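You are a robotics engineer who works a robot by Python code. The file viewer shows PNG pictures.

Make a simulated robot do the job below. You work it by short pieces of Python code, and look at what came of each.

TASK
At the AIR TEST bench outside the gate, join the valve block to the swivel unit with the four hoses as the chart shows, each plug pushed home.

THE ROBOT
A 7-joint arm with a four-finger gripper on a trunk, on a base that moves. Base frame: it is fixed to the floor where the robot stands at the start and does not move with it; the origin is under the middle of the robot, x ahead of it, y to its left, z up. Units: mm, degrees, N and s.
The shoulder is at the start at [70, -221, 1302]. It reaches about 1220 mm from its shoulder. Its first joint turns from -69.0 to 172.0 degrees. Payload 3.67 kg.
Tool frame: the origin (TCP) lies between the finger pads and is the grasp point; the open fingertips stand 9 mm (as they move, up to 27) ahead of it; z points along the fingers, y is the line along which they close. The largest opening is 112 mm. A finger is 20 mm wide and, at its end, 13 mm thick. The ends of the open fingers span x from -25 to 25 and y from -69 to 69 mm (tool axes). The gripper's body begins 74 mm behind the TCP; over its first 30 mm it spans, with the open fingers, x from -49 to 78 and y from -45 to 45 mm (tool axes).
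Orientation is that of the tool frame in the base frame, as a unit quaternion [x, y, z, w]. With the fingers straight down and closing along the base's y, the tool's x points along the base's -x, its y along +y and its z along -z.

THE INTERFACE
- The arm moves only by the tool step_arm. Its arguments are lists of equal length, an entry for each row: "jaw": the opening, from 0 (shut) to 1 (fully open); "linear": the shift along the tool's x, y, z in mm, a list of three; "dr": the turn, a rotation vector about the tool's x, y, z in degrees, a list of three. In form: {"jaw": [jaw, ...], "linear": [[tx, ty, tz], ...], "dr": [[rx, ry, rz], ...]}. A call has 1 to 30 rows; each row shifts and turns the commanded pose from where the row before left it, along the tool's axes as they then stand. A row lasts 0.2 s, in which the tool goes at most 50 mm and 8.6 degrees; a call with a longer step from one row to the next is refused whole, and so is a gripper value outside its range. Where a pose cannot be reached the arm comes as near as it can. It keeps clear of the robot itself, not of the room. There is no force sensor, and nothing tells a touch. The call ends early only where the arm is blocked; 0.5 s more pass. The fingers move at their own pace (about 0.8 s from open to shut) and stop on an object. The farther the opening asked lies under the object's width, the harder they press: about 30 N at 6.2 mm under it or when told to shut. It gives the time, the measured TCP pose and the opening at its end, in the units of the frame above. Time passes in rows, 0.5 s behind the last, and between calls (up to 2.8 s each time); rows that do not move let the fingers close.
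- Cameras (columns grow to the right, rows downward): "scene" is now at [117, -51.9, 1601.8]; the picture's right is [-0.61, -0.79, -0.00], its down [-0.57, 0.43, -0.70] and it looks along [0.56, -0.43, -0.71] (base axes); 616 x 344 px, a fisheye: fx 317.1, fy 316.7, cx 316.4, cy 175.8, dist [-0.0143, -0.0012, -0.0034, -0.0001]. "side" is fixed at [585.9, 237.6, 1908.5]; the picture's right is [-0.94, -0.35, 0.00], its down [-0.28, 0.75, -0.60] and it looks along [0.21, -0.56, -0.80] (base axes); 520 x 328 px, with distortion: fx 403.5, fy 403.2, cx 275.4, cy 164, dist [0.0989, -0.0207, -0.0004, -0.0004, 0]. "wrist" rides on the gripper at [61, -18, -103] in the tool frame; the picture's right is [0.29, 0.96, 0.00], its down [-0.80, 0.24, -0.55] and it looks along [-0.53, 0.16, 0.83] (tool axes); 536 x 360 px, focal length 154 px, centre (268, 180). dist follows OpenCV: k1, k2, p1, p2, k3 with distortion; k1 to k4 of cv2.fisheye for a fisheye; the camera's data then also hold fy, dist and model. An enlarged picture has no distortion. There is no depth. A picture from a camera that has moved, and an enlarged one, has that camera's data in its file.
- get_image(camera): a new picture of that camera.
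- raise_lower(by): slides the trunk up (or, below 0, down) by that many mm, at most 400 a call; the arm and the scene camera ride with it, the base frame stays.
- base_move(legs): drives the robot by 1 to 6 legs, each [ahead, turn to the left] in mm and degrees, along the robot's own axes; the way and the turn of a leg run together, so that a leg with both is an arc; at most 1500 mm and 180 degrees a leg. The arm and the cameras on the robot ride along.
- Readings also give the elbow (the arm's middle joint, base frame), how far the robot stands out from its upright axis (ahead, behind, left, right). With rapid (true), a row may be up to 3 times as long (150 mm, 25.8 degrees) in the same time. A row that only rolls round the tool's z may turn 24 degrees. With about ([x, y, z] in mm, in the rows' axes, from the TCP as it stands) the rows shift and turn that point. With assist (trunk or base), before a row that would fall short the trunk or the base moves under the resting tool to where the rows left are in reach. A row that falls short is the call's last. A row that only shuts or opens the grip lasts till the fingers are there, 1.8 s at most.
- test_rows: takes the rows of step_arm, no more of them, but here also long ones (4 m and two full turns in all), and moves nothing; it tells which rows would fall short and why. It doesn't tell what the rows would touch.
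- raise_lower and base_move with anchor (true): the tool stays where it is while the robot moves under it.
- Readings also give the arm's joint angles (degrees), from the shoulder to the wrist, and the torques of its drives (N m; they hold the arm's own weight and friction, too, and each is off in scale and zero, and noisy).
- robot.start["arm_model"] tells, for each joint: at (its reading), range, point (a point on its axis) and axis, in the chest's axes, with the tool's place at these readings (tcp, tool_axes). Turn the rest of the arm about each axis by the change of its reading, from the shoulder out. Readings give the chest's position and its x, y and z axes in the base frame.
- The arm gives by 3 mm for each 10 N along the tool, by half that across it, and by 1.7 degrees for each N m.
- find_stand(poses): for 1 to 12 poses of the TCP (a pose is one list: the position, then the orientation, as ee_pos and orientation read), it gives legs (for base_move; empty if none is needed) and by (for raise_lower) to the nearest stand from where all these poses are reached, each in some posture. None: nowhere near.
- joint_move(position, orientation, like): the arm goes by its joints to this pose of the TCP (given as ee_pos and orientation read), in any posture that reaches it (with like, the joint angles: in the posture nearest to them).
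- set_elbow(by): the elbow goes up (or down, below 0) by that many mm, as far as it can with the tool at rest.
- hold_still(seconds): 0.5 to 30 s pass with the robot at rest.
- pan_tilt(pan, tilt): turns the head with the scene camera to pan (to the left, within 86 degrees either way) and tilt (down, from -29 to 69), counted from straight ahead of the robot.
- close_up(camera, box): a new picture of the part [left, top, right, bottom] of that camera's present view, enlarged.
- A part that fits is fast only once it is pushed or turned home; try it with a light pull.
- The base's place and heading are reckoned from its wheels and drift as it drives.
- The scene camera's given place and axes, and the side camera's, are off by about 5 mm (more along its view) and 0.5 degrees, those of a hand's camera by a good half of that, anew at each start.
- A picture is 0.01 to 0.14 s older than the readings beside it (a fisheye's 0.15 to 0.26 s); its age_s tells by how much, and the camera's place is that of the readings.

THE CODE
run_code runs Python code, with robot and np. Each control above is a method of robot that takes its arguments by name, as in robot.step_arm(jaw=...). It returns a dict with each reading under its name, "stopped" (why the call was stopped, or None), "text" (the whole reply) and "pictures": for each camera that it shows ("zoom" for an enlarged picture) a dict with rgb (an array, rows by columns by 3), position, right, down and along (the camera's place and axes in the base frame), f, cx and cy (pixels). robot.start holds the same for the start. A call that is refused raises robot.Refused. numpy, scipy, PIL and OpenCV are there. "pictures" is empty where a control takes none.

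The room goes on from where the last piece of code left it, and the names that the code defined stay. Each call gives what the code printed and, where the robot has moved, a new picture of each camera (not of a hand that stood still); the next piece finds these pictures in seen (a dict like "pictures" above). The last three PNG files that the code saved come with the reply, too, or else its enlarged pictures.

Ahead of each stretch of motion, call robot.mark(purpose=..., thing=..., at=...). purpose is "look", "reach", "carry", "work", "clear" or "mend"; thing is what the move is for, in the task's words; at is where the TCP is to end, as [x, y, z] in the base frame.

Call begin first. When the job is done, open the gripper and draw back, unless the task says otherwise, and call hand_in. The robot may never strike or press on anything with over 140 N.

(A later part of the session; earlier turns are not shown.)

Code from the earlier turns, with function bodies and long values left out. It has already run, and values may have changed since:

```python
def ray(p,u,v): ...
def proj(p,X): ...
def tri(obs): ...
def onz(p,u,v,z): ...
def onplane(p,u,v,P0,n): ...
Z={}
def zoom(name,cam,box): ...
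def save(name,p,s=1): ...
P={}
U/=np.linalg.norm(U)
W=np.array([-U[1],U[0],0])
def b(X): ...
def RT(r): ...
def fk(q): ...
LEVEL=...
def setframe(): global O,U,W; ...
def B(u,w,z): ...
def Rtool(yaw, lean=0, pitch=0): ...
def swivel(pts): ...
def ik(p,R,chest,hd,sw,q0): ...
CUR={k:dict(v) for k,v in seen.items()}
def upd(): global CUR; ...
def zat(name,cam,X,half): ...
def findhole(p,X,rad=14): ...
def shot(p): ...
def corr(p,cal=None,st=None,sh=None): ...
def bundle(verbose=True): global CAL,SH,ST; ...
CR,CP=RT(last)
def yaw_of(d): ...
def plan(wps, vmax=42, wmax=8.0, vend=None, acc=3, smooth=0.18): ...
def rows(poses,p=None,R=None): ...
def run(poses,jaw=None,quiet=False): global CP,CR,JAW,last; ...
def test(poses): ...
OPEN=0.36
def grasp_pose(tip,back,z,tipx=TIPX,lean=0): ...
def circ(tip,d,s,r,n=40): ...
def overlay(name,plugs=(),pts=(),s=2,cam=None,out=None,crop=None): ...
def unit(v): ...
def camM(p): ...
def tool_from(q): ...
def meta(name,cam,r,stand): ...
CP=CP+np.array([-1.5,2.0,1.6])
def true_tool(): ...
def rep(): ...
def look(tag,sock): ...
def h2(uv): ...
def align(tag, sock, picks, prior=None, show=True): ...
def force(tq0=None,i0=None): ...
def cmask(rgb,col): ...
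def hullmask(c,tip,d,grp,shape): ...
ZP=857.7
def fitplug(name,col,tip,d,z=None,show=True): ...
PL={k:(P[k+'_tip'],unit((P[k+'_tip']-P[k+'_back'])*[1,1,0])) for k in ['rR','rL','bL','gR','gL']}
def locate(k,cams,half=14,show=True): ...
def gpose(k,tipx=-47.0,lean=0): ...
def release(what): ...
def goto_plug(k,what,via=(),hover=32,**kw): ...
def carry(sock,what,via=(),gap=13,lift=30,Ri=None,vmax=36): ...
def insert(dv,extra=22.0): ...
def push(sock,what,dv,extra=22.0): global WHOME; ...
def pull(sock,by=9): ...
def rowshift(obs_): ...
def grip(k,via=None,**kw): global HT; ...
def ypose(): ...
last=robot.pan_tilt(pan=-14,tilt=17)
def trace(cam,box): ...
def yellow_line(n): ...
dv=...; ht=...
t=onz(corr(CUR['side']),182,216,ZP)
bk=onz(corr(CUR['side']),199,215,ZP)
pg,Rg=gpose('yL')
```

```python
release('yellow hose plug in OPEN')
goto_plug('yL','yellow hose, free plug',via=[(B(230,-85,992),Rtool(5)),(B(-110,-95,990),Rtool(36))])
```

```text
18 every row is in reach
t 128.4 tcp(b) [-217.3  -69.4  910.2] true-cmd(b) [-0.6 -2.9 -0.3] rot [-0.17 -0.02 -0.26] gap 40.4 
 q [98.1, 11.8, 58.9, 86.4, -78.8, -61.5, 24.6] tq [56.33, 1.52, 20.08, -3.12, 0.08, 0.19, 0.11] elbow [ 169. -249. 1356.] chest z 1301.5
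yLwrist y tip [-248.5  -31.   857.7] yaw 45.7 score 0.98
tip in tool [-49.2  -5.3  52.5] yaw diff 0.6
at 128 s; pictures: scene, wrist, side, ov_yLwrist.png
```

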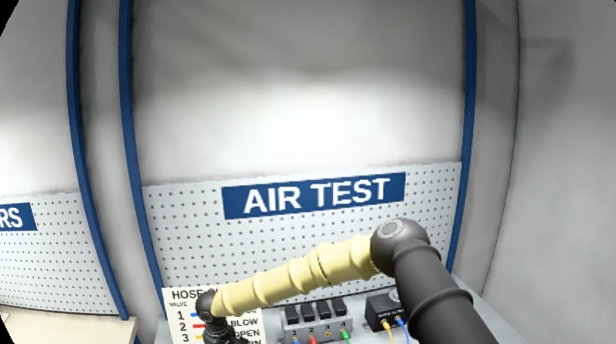

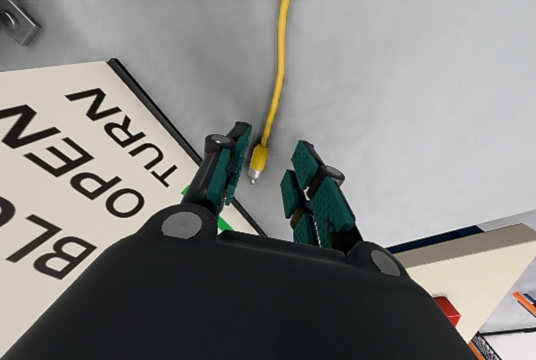

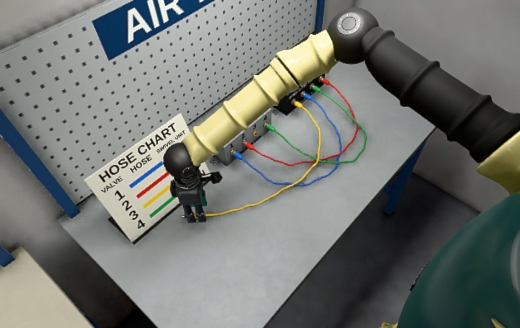

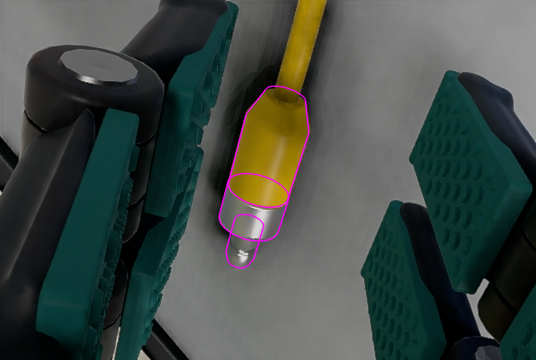

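```python
grip('yL')
c=corr(CUR['side'])
for nm,uvs in {'red':[(256,150),(268,156),(280,162),(292,165)],'green':[(277,133),(287,143),(300,152),(318,159)]}.items():
    print(nm,[b(onz(c,*uv,z)).round().tolist() for uv,z in zip(uvs,[895,880,862,855])])
```

```text
t 130.2 tcp(b) [-215.1  -66.3  878. ] true-cmd(b) [ 0.4 -3.  -0.7] rot [-0.18  0.1  -0.28] gap 15.4 
 q [95.6, 11.1, 58.0, 84.4, -80.1, -60.1, 23.1] tq [55.89, 0.41, 20.27, -2.25, 0.21, 0.1, 0.11] elbow [ 165. -246. 1332.] chest z 1304.4
HT [-48.607  -0.5    20.166]
red [[56.0, -46.0, 895.0], [72.0, -83.0, 880.0], [90.0, -119.0, 862.0], [110.0, -153.0, 855.0]]
green [[155.0, -49.0, 895.0], [154.0, -94.0, 880.0], [164.0, -141.0, 862.0], [185.0, -201.0, 855.0]]
at 130 s; pictures: scene, wrist, side, ov_wg.png
```

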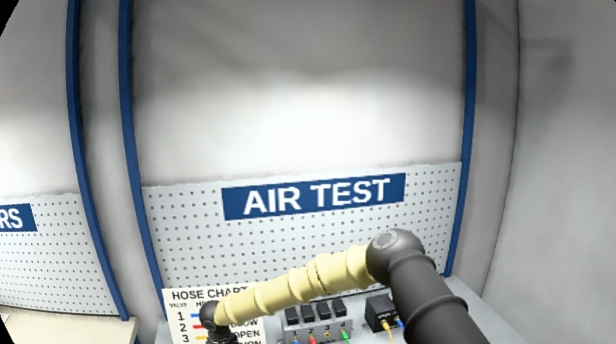

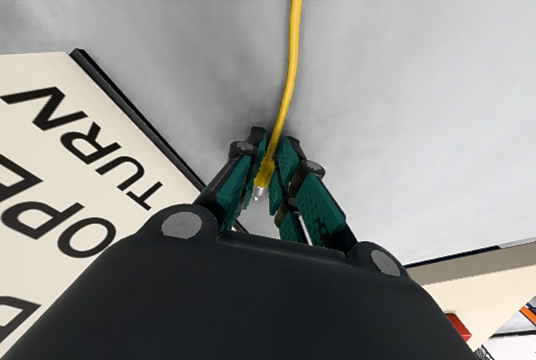

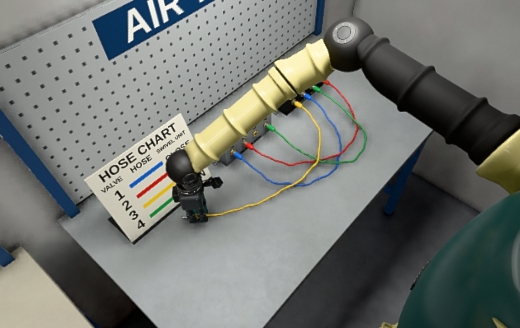

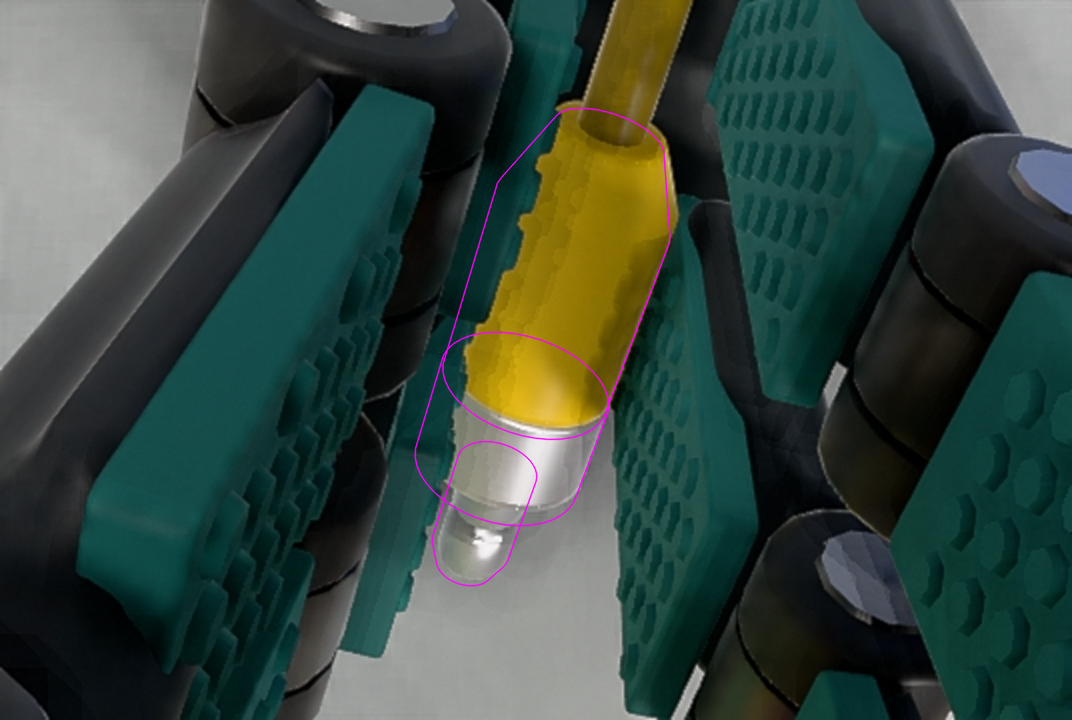

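```python
HT=np.array([-48.2,-0.3,20.7]);Ri=Rtool(0);pre=P['V3']+U*0.3-W*13-Ri@HT
ps=plan([(CP+[0,0,32]-W*4,CR),(B(-110,-120,990),Rtool(20)),(B(70,-135,995),Ri),(B(105,-102,950),Ri),(pre-W*12+[0,0,4],Ri),(pre,Ri)],vmax=38);test(ps)
robot.mark(purpose='carry',thing='yellow hose plug to valve 3',at=pre.tolist());run(ps);look('15','V3');TQ0=last['joint torques']
```

```text
16 every row is in reach
t 133.9 tcp(b) [106.  -62.6 919.2] true-cmd(b) [ 2.1 -1.3 -0.4] rot [ 0.   -0.    0.04] gap 15.4 
 q [105.2, 39.2, 49.3, 97.0, -80.6, -58.4, 51.0] tq [50.03, -5.13, 20.29, -2.64, 0.21, 0.21, 0.03] elbow [ 402. -348. 1388.] chest z 1300.6
w15 (np.float64(230.15884115884114), np.float64(292.3726273726274), np.float64(50.78210627103634)) [[236.686 294.08 ]] tip [[241.825 244.712]]
si15 (np.float64(236.44487427466152), np.float64(152.01160541586074), np.float64(32.633386152592216)) [[235.778 150.867]] tip [[284.398 174.936]]
at 134 s; pictures: scene, wrist, side, ov_w15.png, ov_si15.png
```

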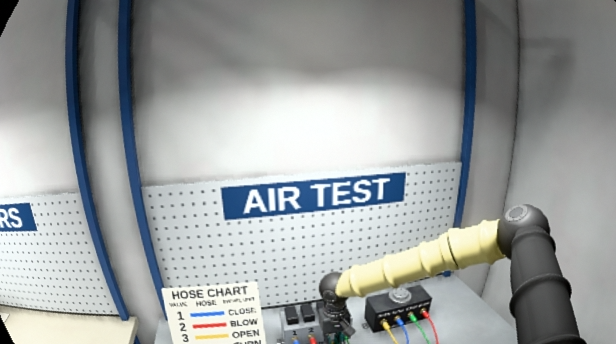

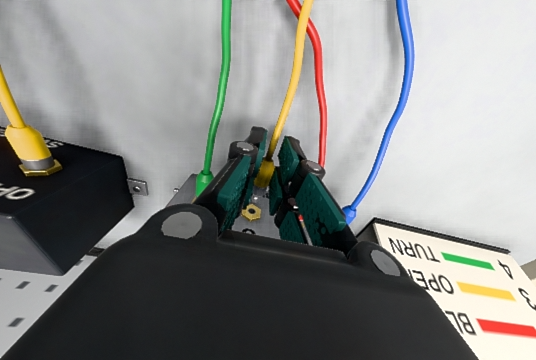

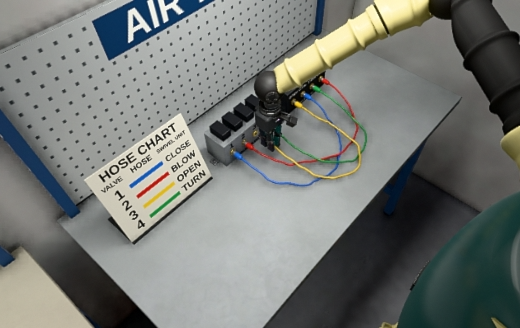

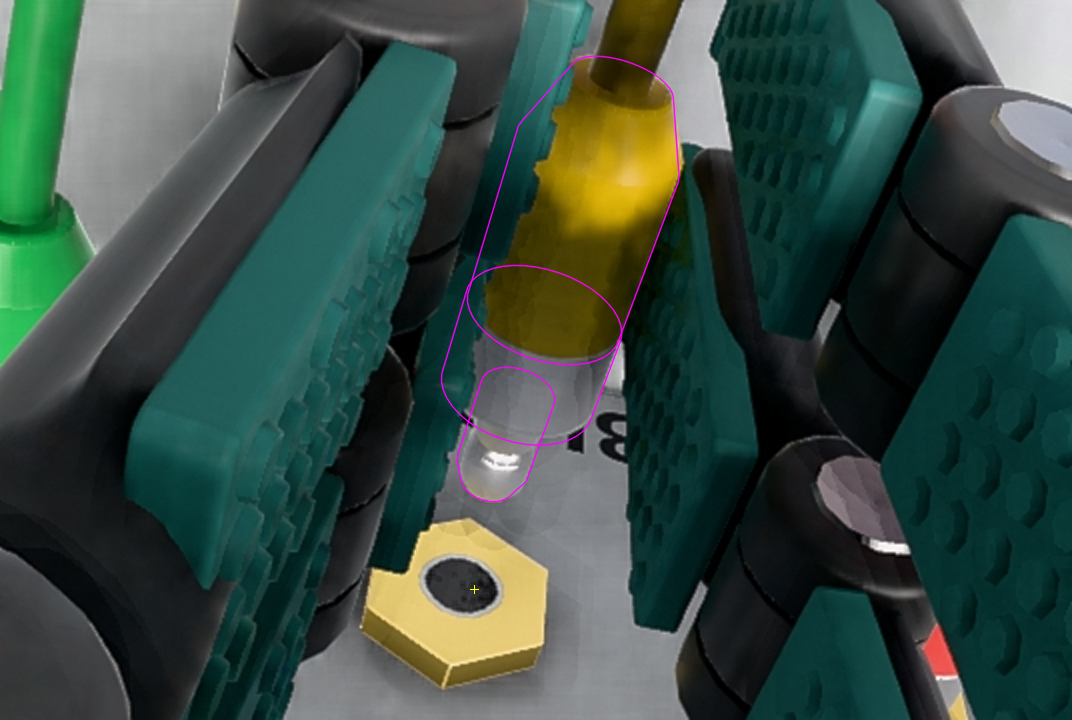

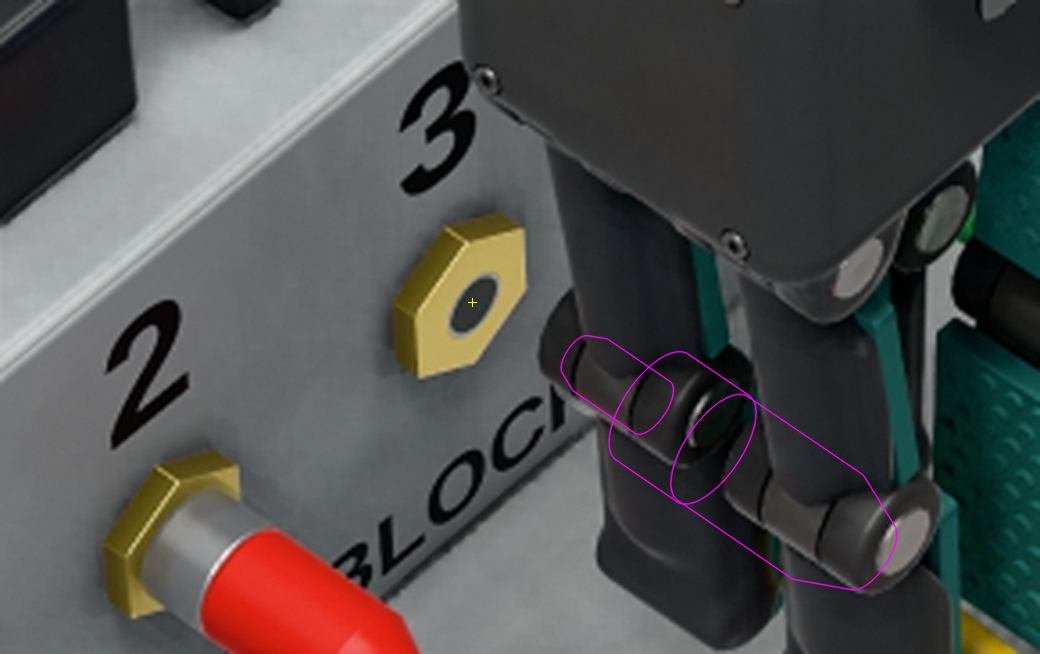

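```python
im=Z['si15']['rgb'][130:240,220:350];save('crop',im,7)
ht,d,s,dv=align('15','V3',{'w15':{'nip':(494,466),'back':(624,84),'hole':(461,585)}},show=False)
ht2,d2,s2,dv2=align('15','V3',{'w15':{'nip':(494,466),'back':(624,84),'hole':(461,585)},'si15':{'nip':(586,385),'hole':(473,304)}},show=False)
zat('sc15','scene',[P['V3'],P['V3']-W*60],14);
```

```text
chi2 2.2 tip in tool [-48.24  -0.14  20.61] plug yaw -0.1 pitch 0.1 socket shift [ 1.43  0.05 -0.17] off [-0. -0.]
socket - tip (u,w,z) [-0.84 14.34  0.1 ] sd [0.35 1.18 1.27]
chi2 12.4 tip in tool [-48.58   0.02  21.31] plug yaw -0.0 pitch 0.1 socket shift [ 1.44  0.45 -0.3 ] off [-0.    0.   -0.34  1.52]
socket - tip (u,w,z) [-0.67 14.4   0.67] sd [0.26 0.53 0.62]
at 134 s; pictures: crop.png
```

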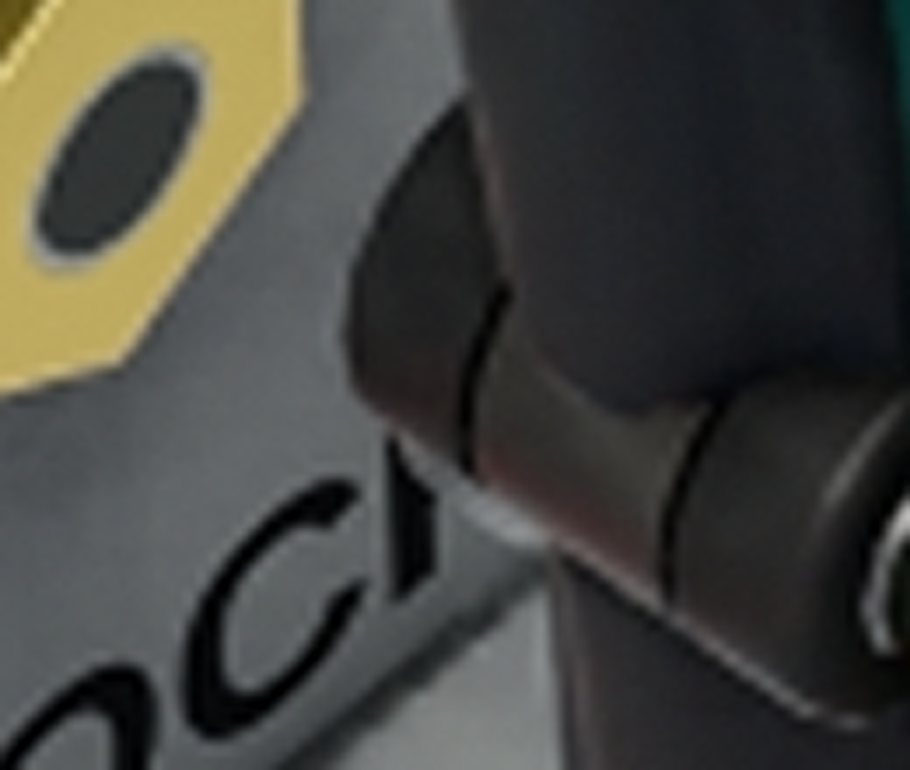

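```python
HT=ht;push('V3','yellow hose plug into valve 3',(dv+dv2)/2)
```

```text
t 135.7 tcp(b) [103.3 -33.3 920.7] true-cmd(b) [ 0.1 -8.4  0.8] rot [0.17 0.98 0.34] gap 15.4 
 q [103.2, 36.9, 50.9, 91.1, -77.9, -60.2, 47.5] tq [58.83, -8.22, 26.95, -8.36, -1.8, 4.27, -0.12] elbow [ 384. -334. 1382.] chest z 1302.8
force [-5.9 17.9  0.2] depth 15.0
at 136 s; pictures: scene, wrist, side, 381_zoom.png
```

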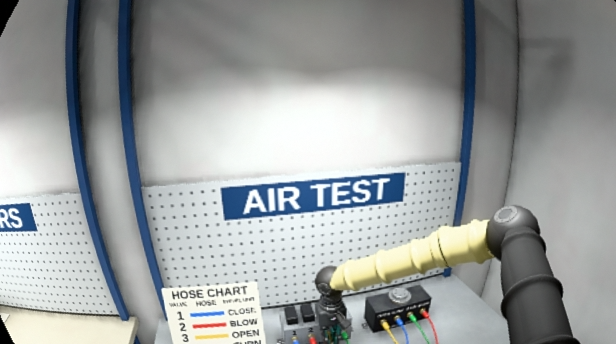

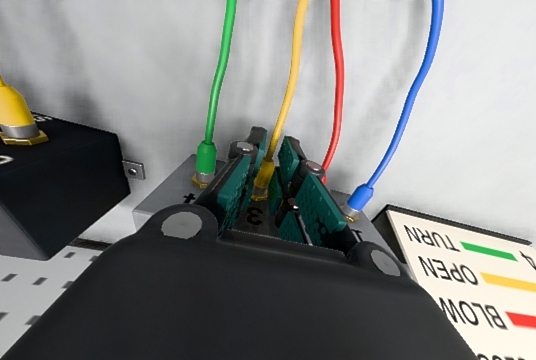

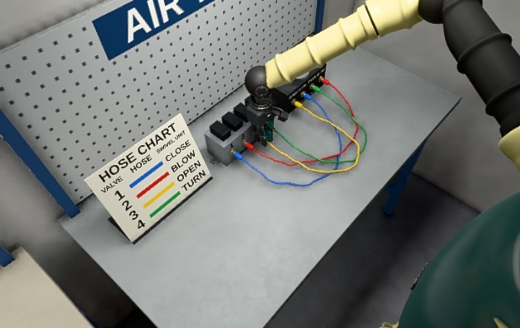

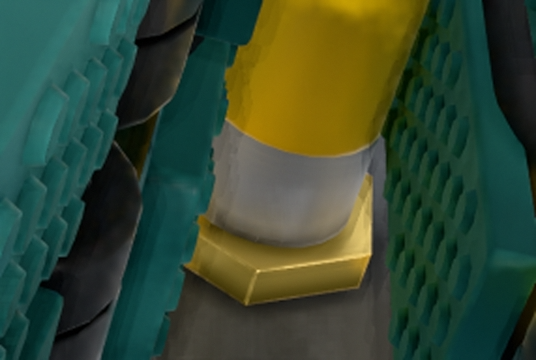

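```python
pull('V3',10)
```

```text
t 136.3 tcp(b) [104.5 -33.2 920.4] true-cmd(b) [1.4 1.7 0.5] rot [ 0.22 -0.27  0.36] gap 15.4 
 q [103.8, 37.4, 50.3, 92.4, -79.2, -59.0, 48.8] tq [48.5, -8.69, 19.91, 1.33, 1.91, -0.5, -0.21] elbow [ 387. -335. 1382.] chest z 1302.7
force [-3.3 -7.9  1.6] came back -0.1
at 136 s; pictures: scene, wrist, side, 387_zoom.png
```

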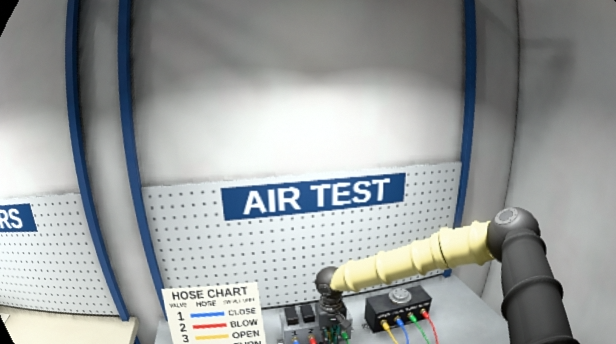

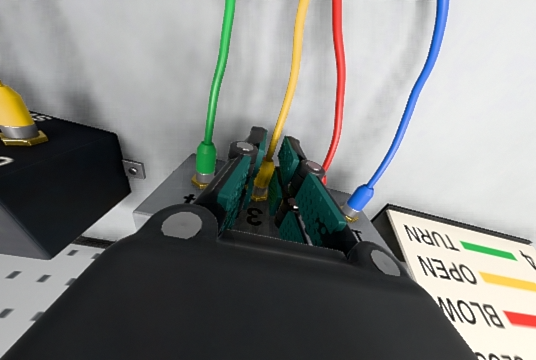

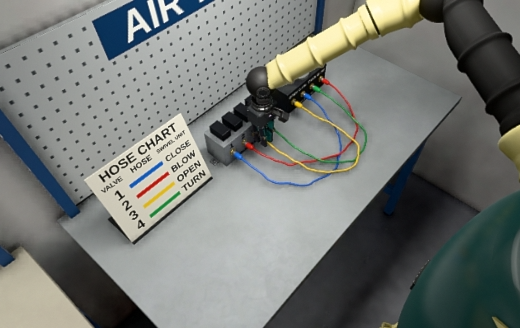

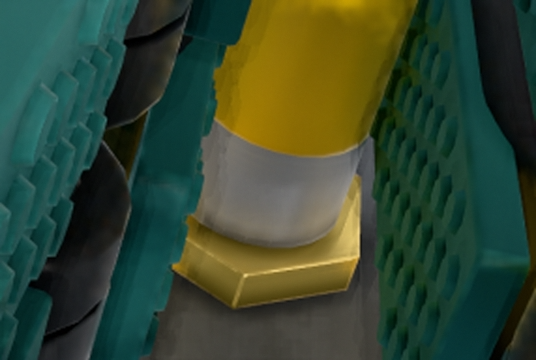

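```python
release('yellow hose plug in valve 3')
end=B(330,-360,1150);ps=plan([(CP+[0,0,48]-W*4,CR),(B(160,-130,1060),CR),(end,CR)])
robot.mark(purpose='clear',thing='hoses and blocks',at=end.tolist())
run(ps,jaw=np.clip(OPEN+(np.arange(len(ps))-4)*0.14,OPEN,1.0))
zat('f_v','side',[P['V1'],P['V4'],P['V1']-W*45],12);zat('f_s','side',[P['S1'],P['S4'],P['S1']-W*45],12);zat('f_a','side',[B(-390,10,850),B(-390,95,1083),B(480,0,950),B(300,-380,850)],8)
for n in ['f_v','f_s']: overlay(n,[(P[k]+W*14,W) for k in LEVEL['sock'] if k[0]==n[-1].upper()],s=2)
overlay('f_a',[],[P[k] for k in ['ch_tl','ch_tr','ch_bl','ch_br','Vbfl','Stfr']],s=2);
```

```text
t 140.7 tcp(b) [ 330.2 -361.  1150.5] true-cmd(b) [ 0.2 -1.   0.5] rot [ 0.03 -0.08 -0.15] gap 111.6 
 q [144.1, 92.6, 46.8, 132.6, -84.2, -99.3, 41.3] tq [17.04, -36.44, 19.53, -1.55, 0.19, -0.03, 0.05] elbow [ 620. -737. 1288.] chest z 1301.7
at 141 s; pictures: scene, wrist, side, ov_f_v.png, ov_f_s.png, ov_f_a.png
```

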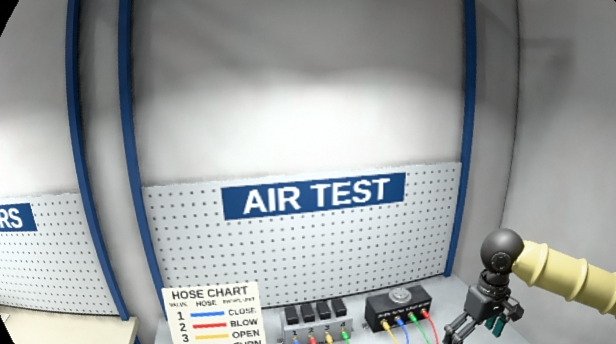

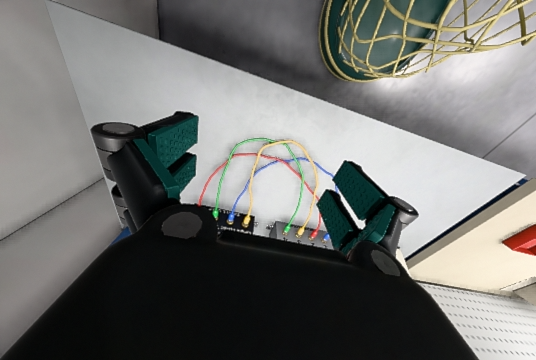

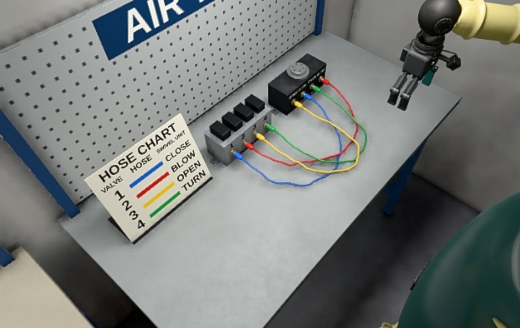

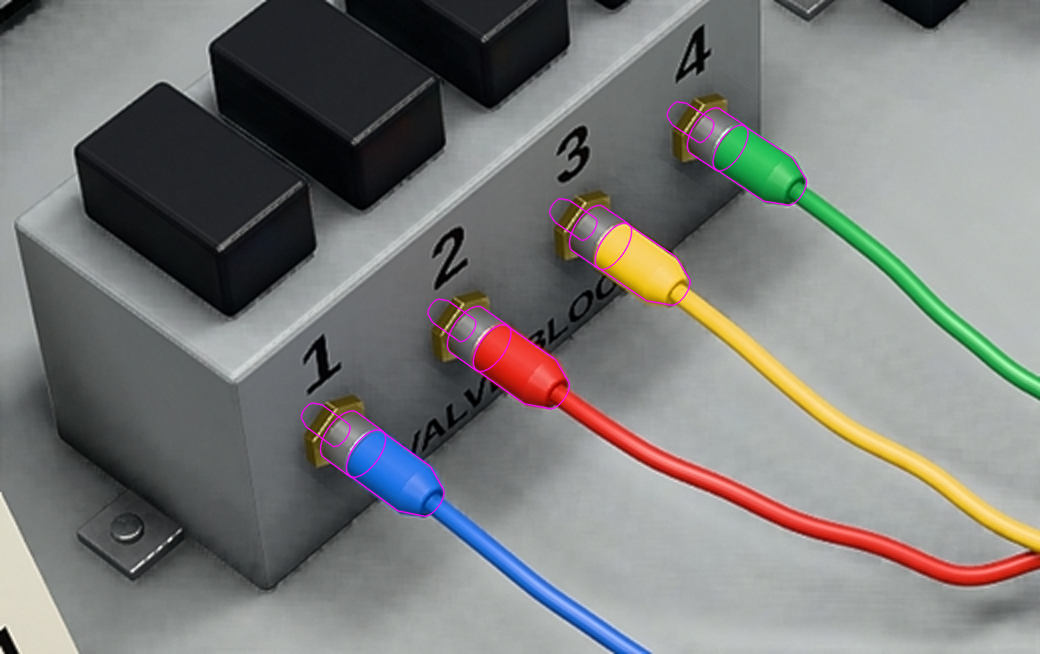

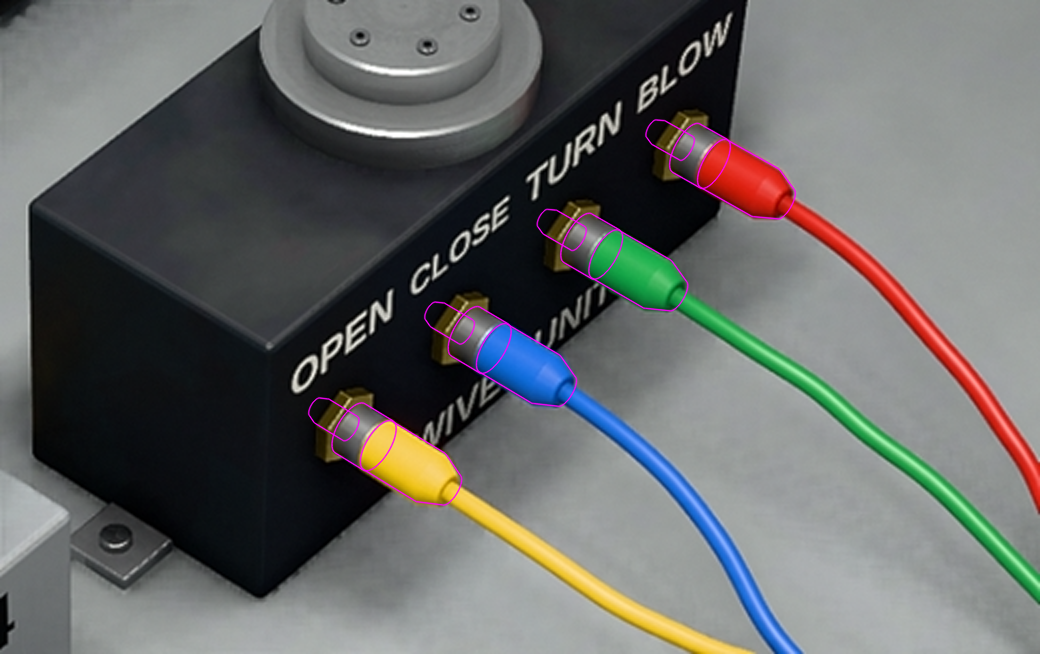

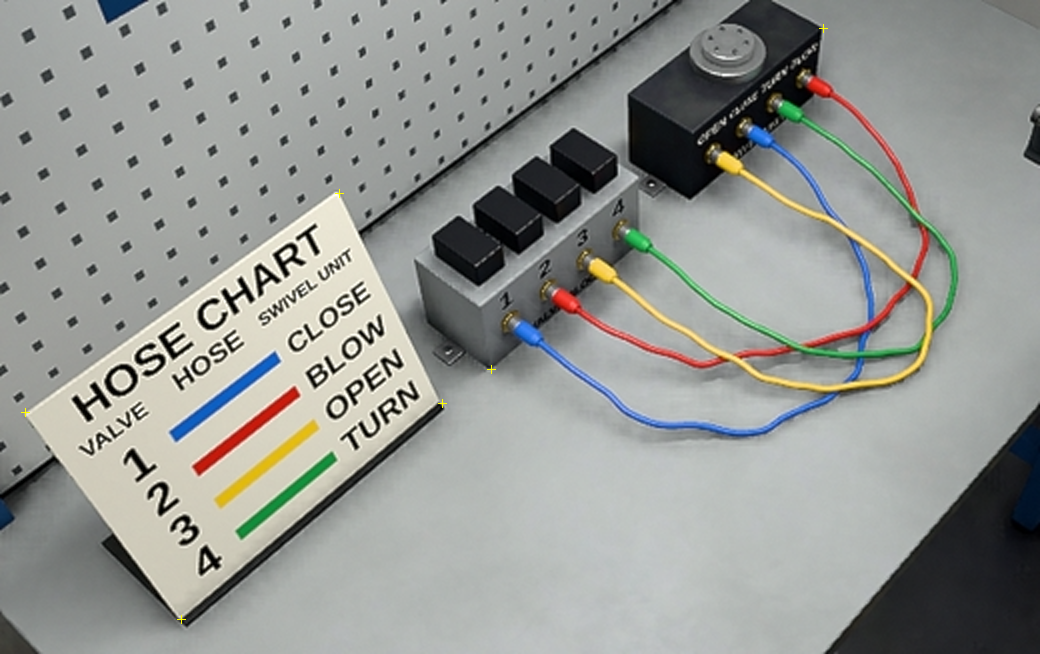

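Request:
hand_in()

```text
Handed in.
```

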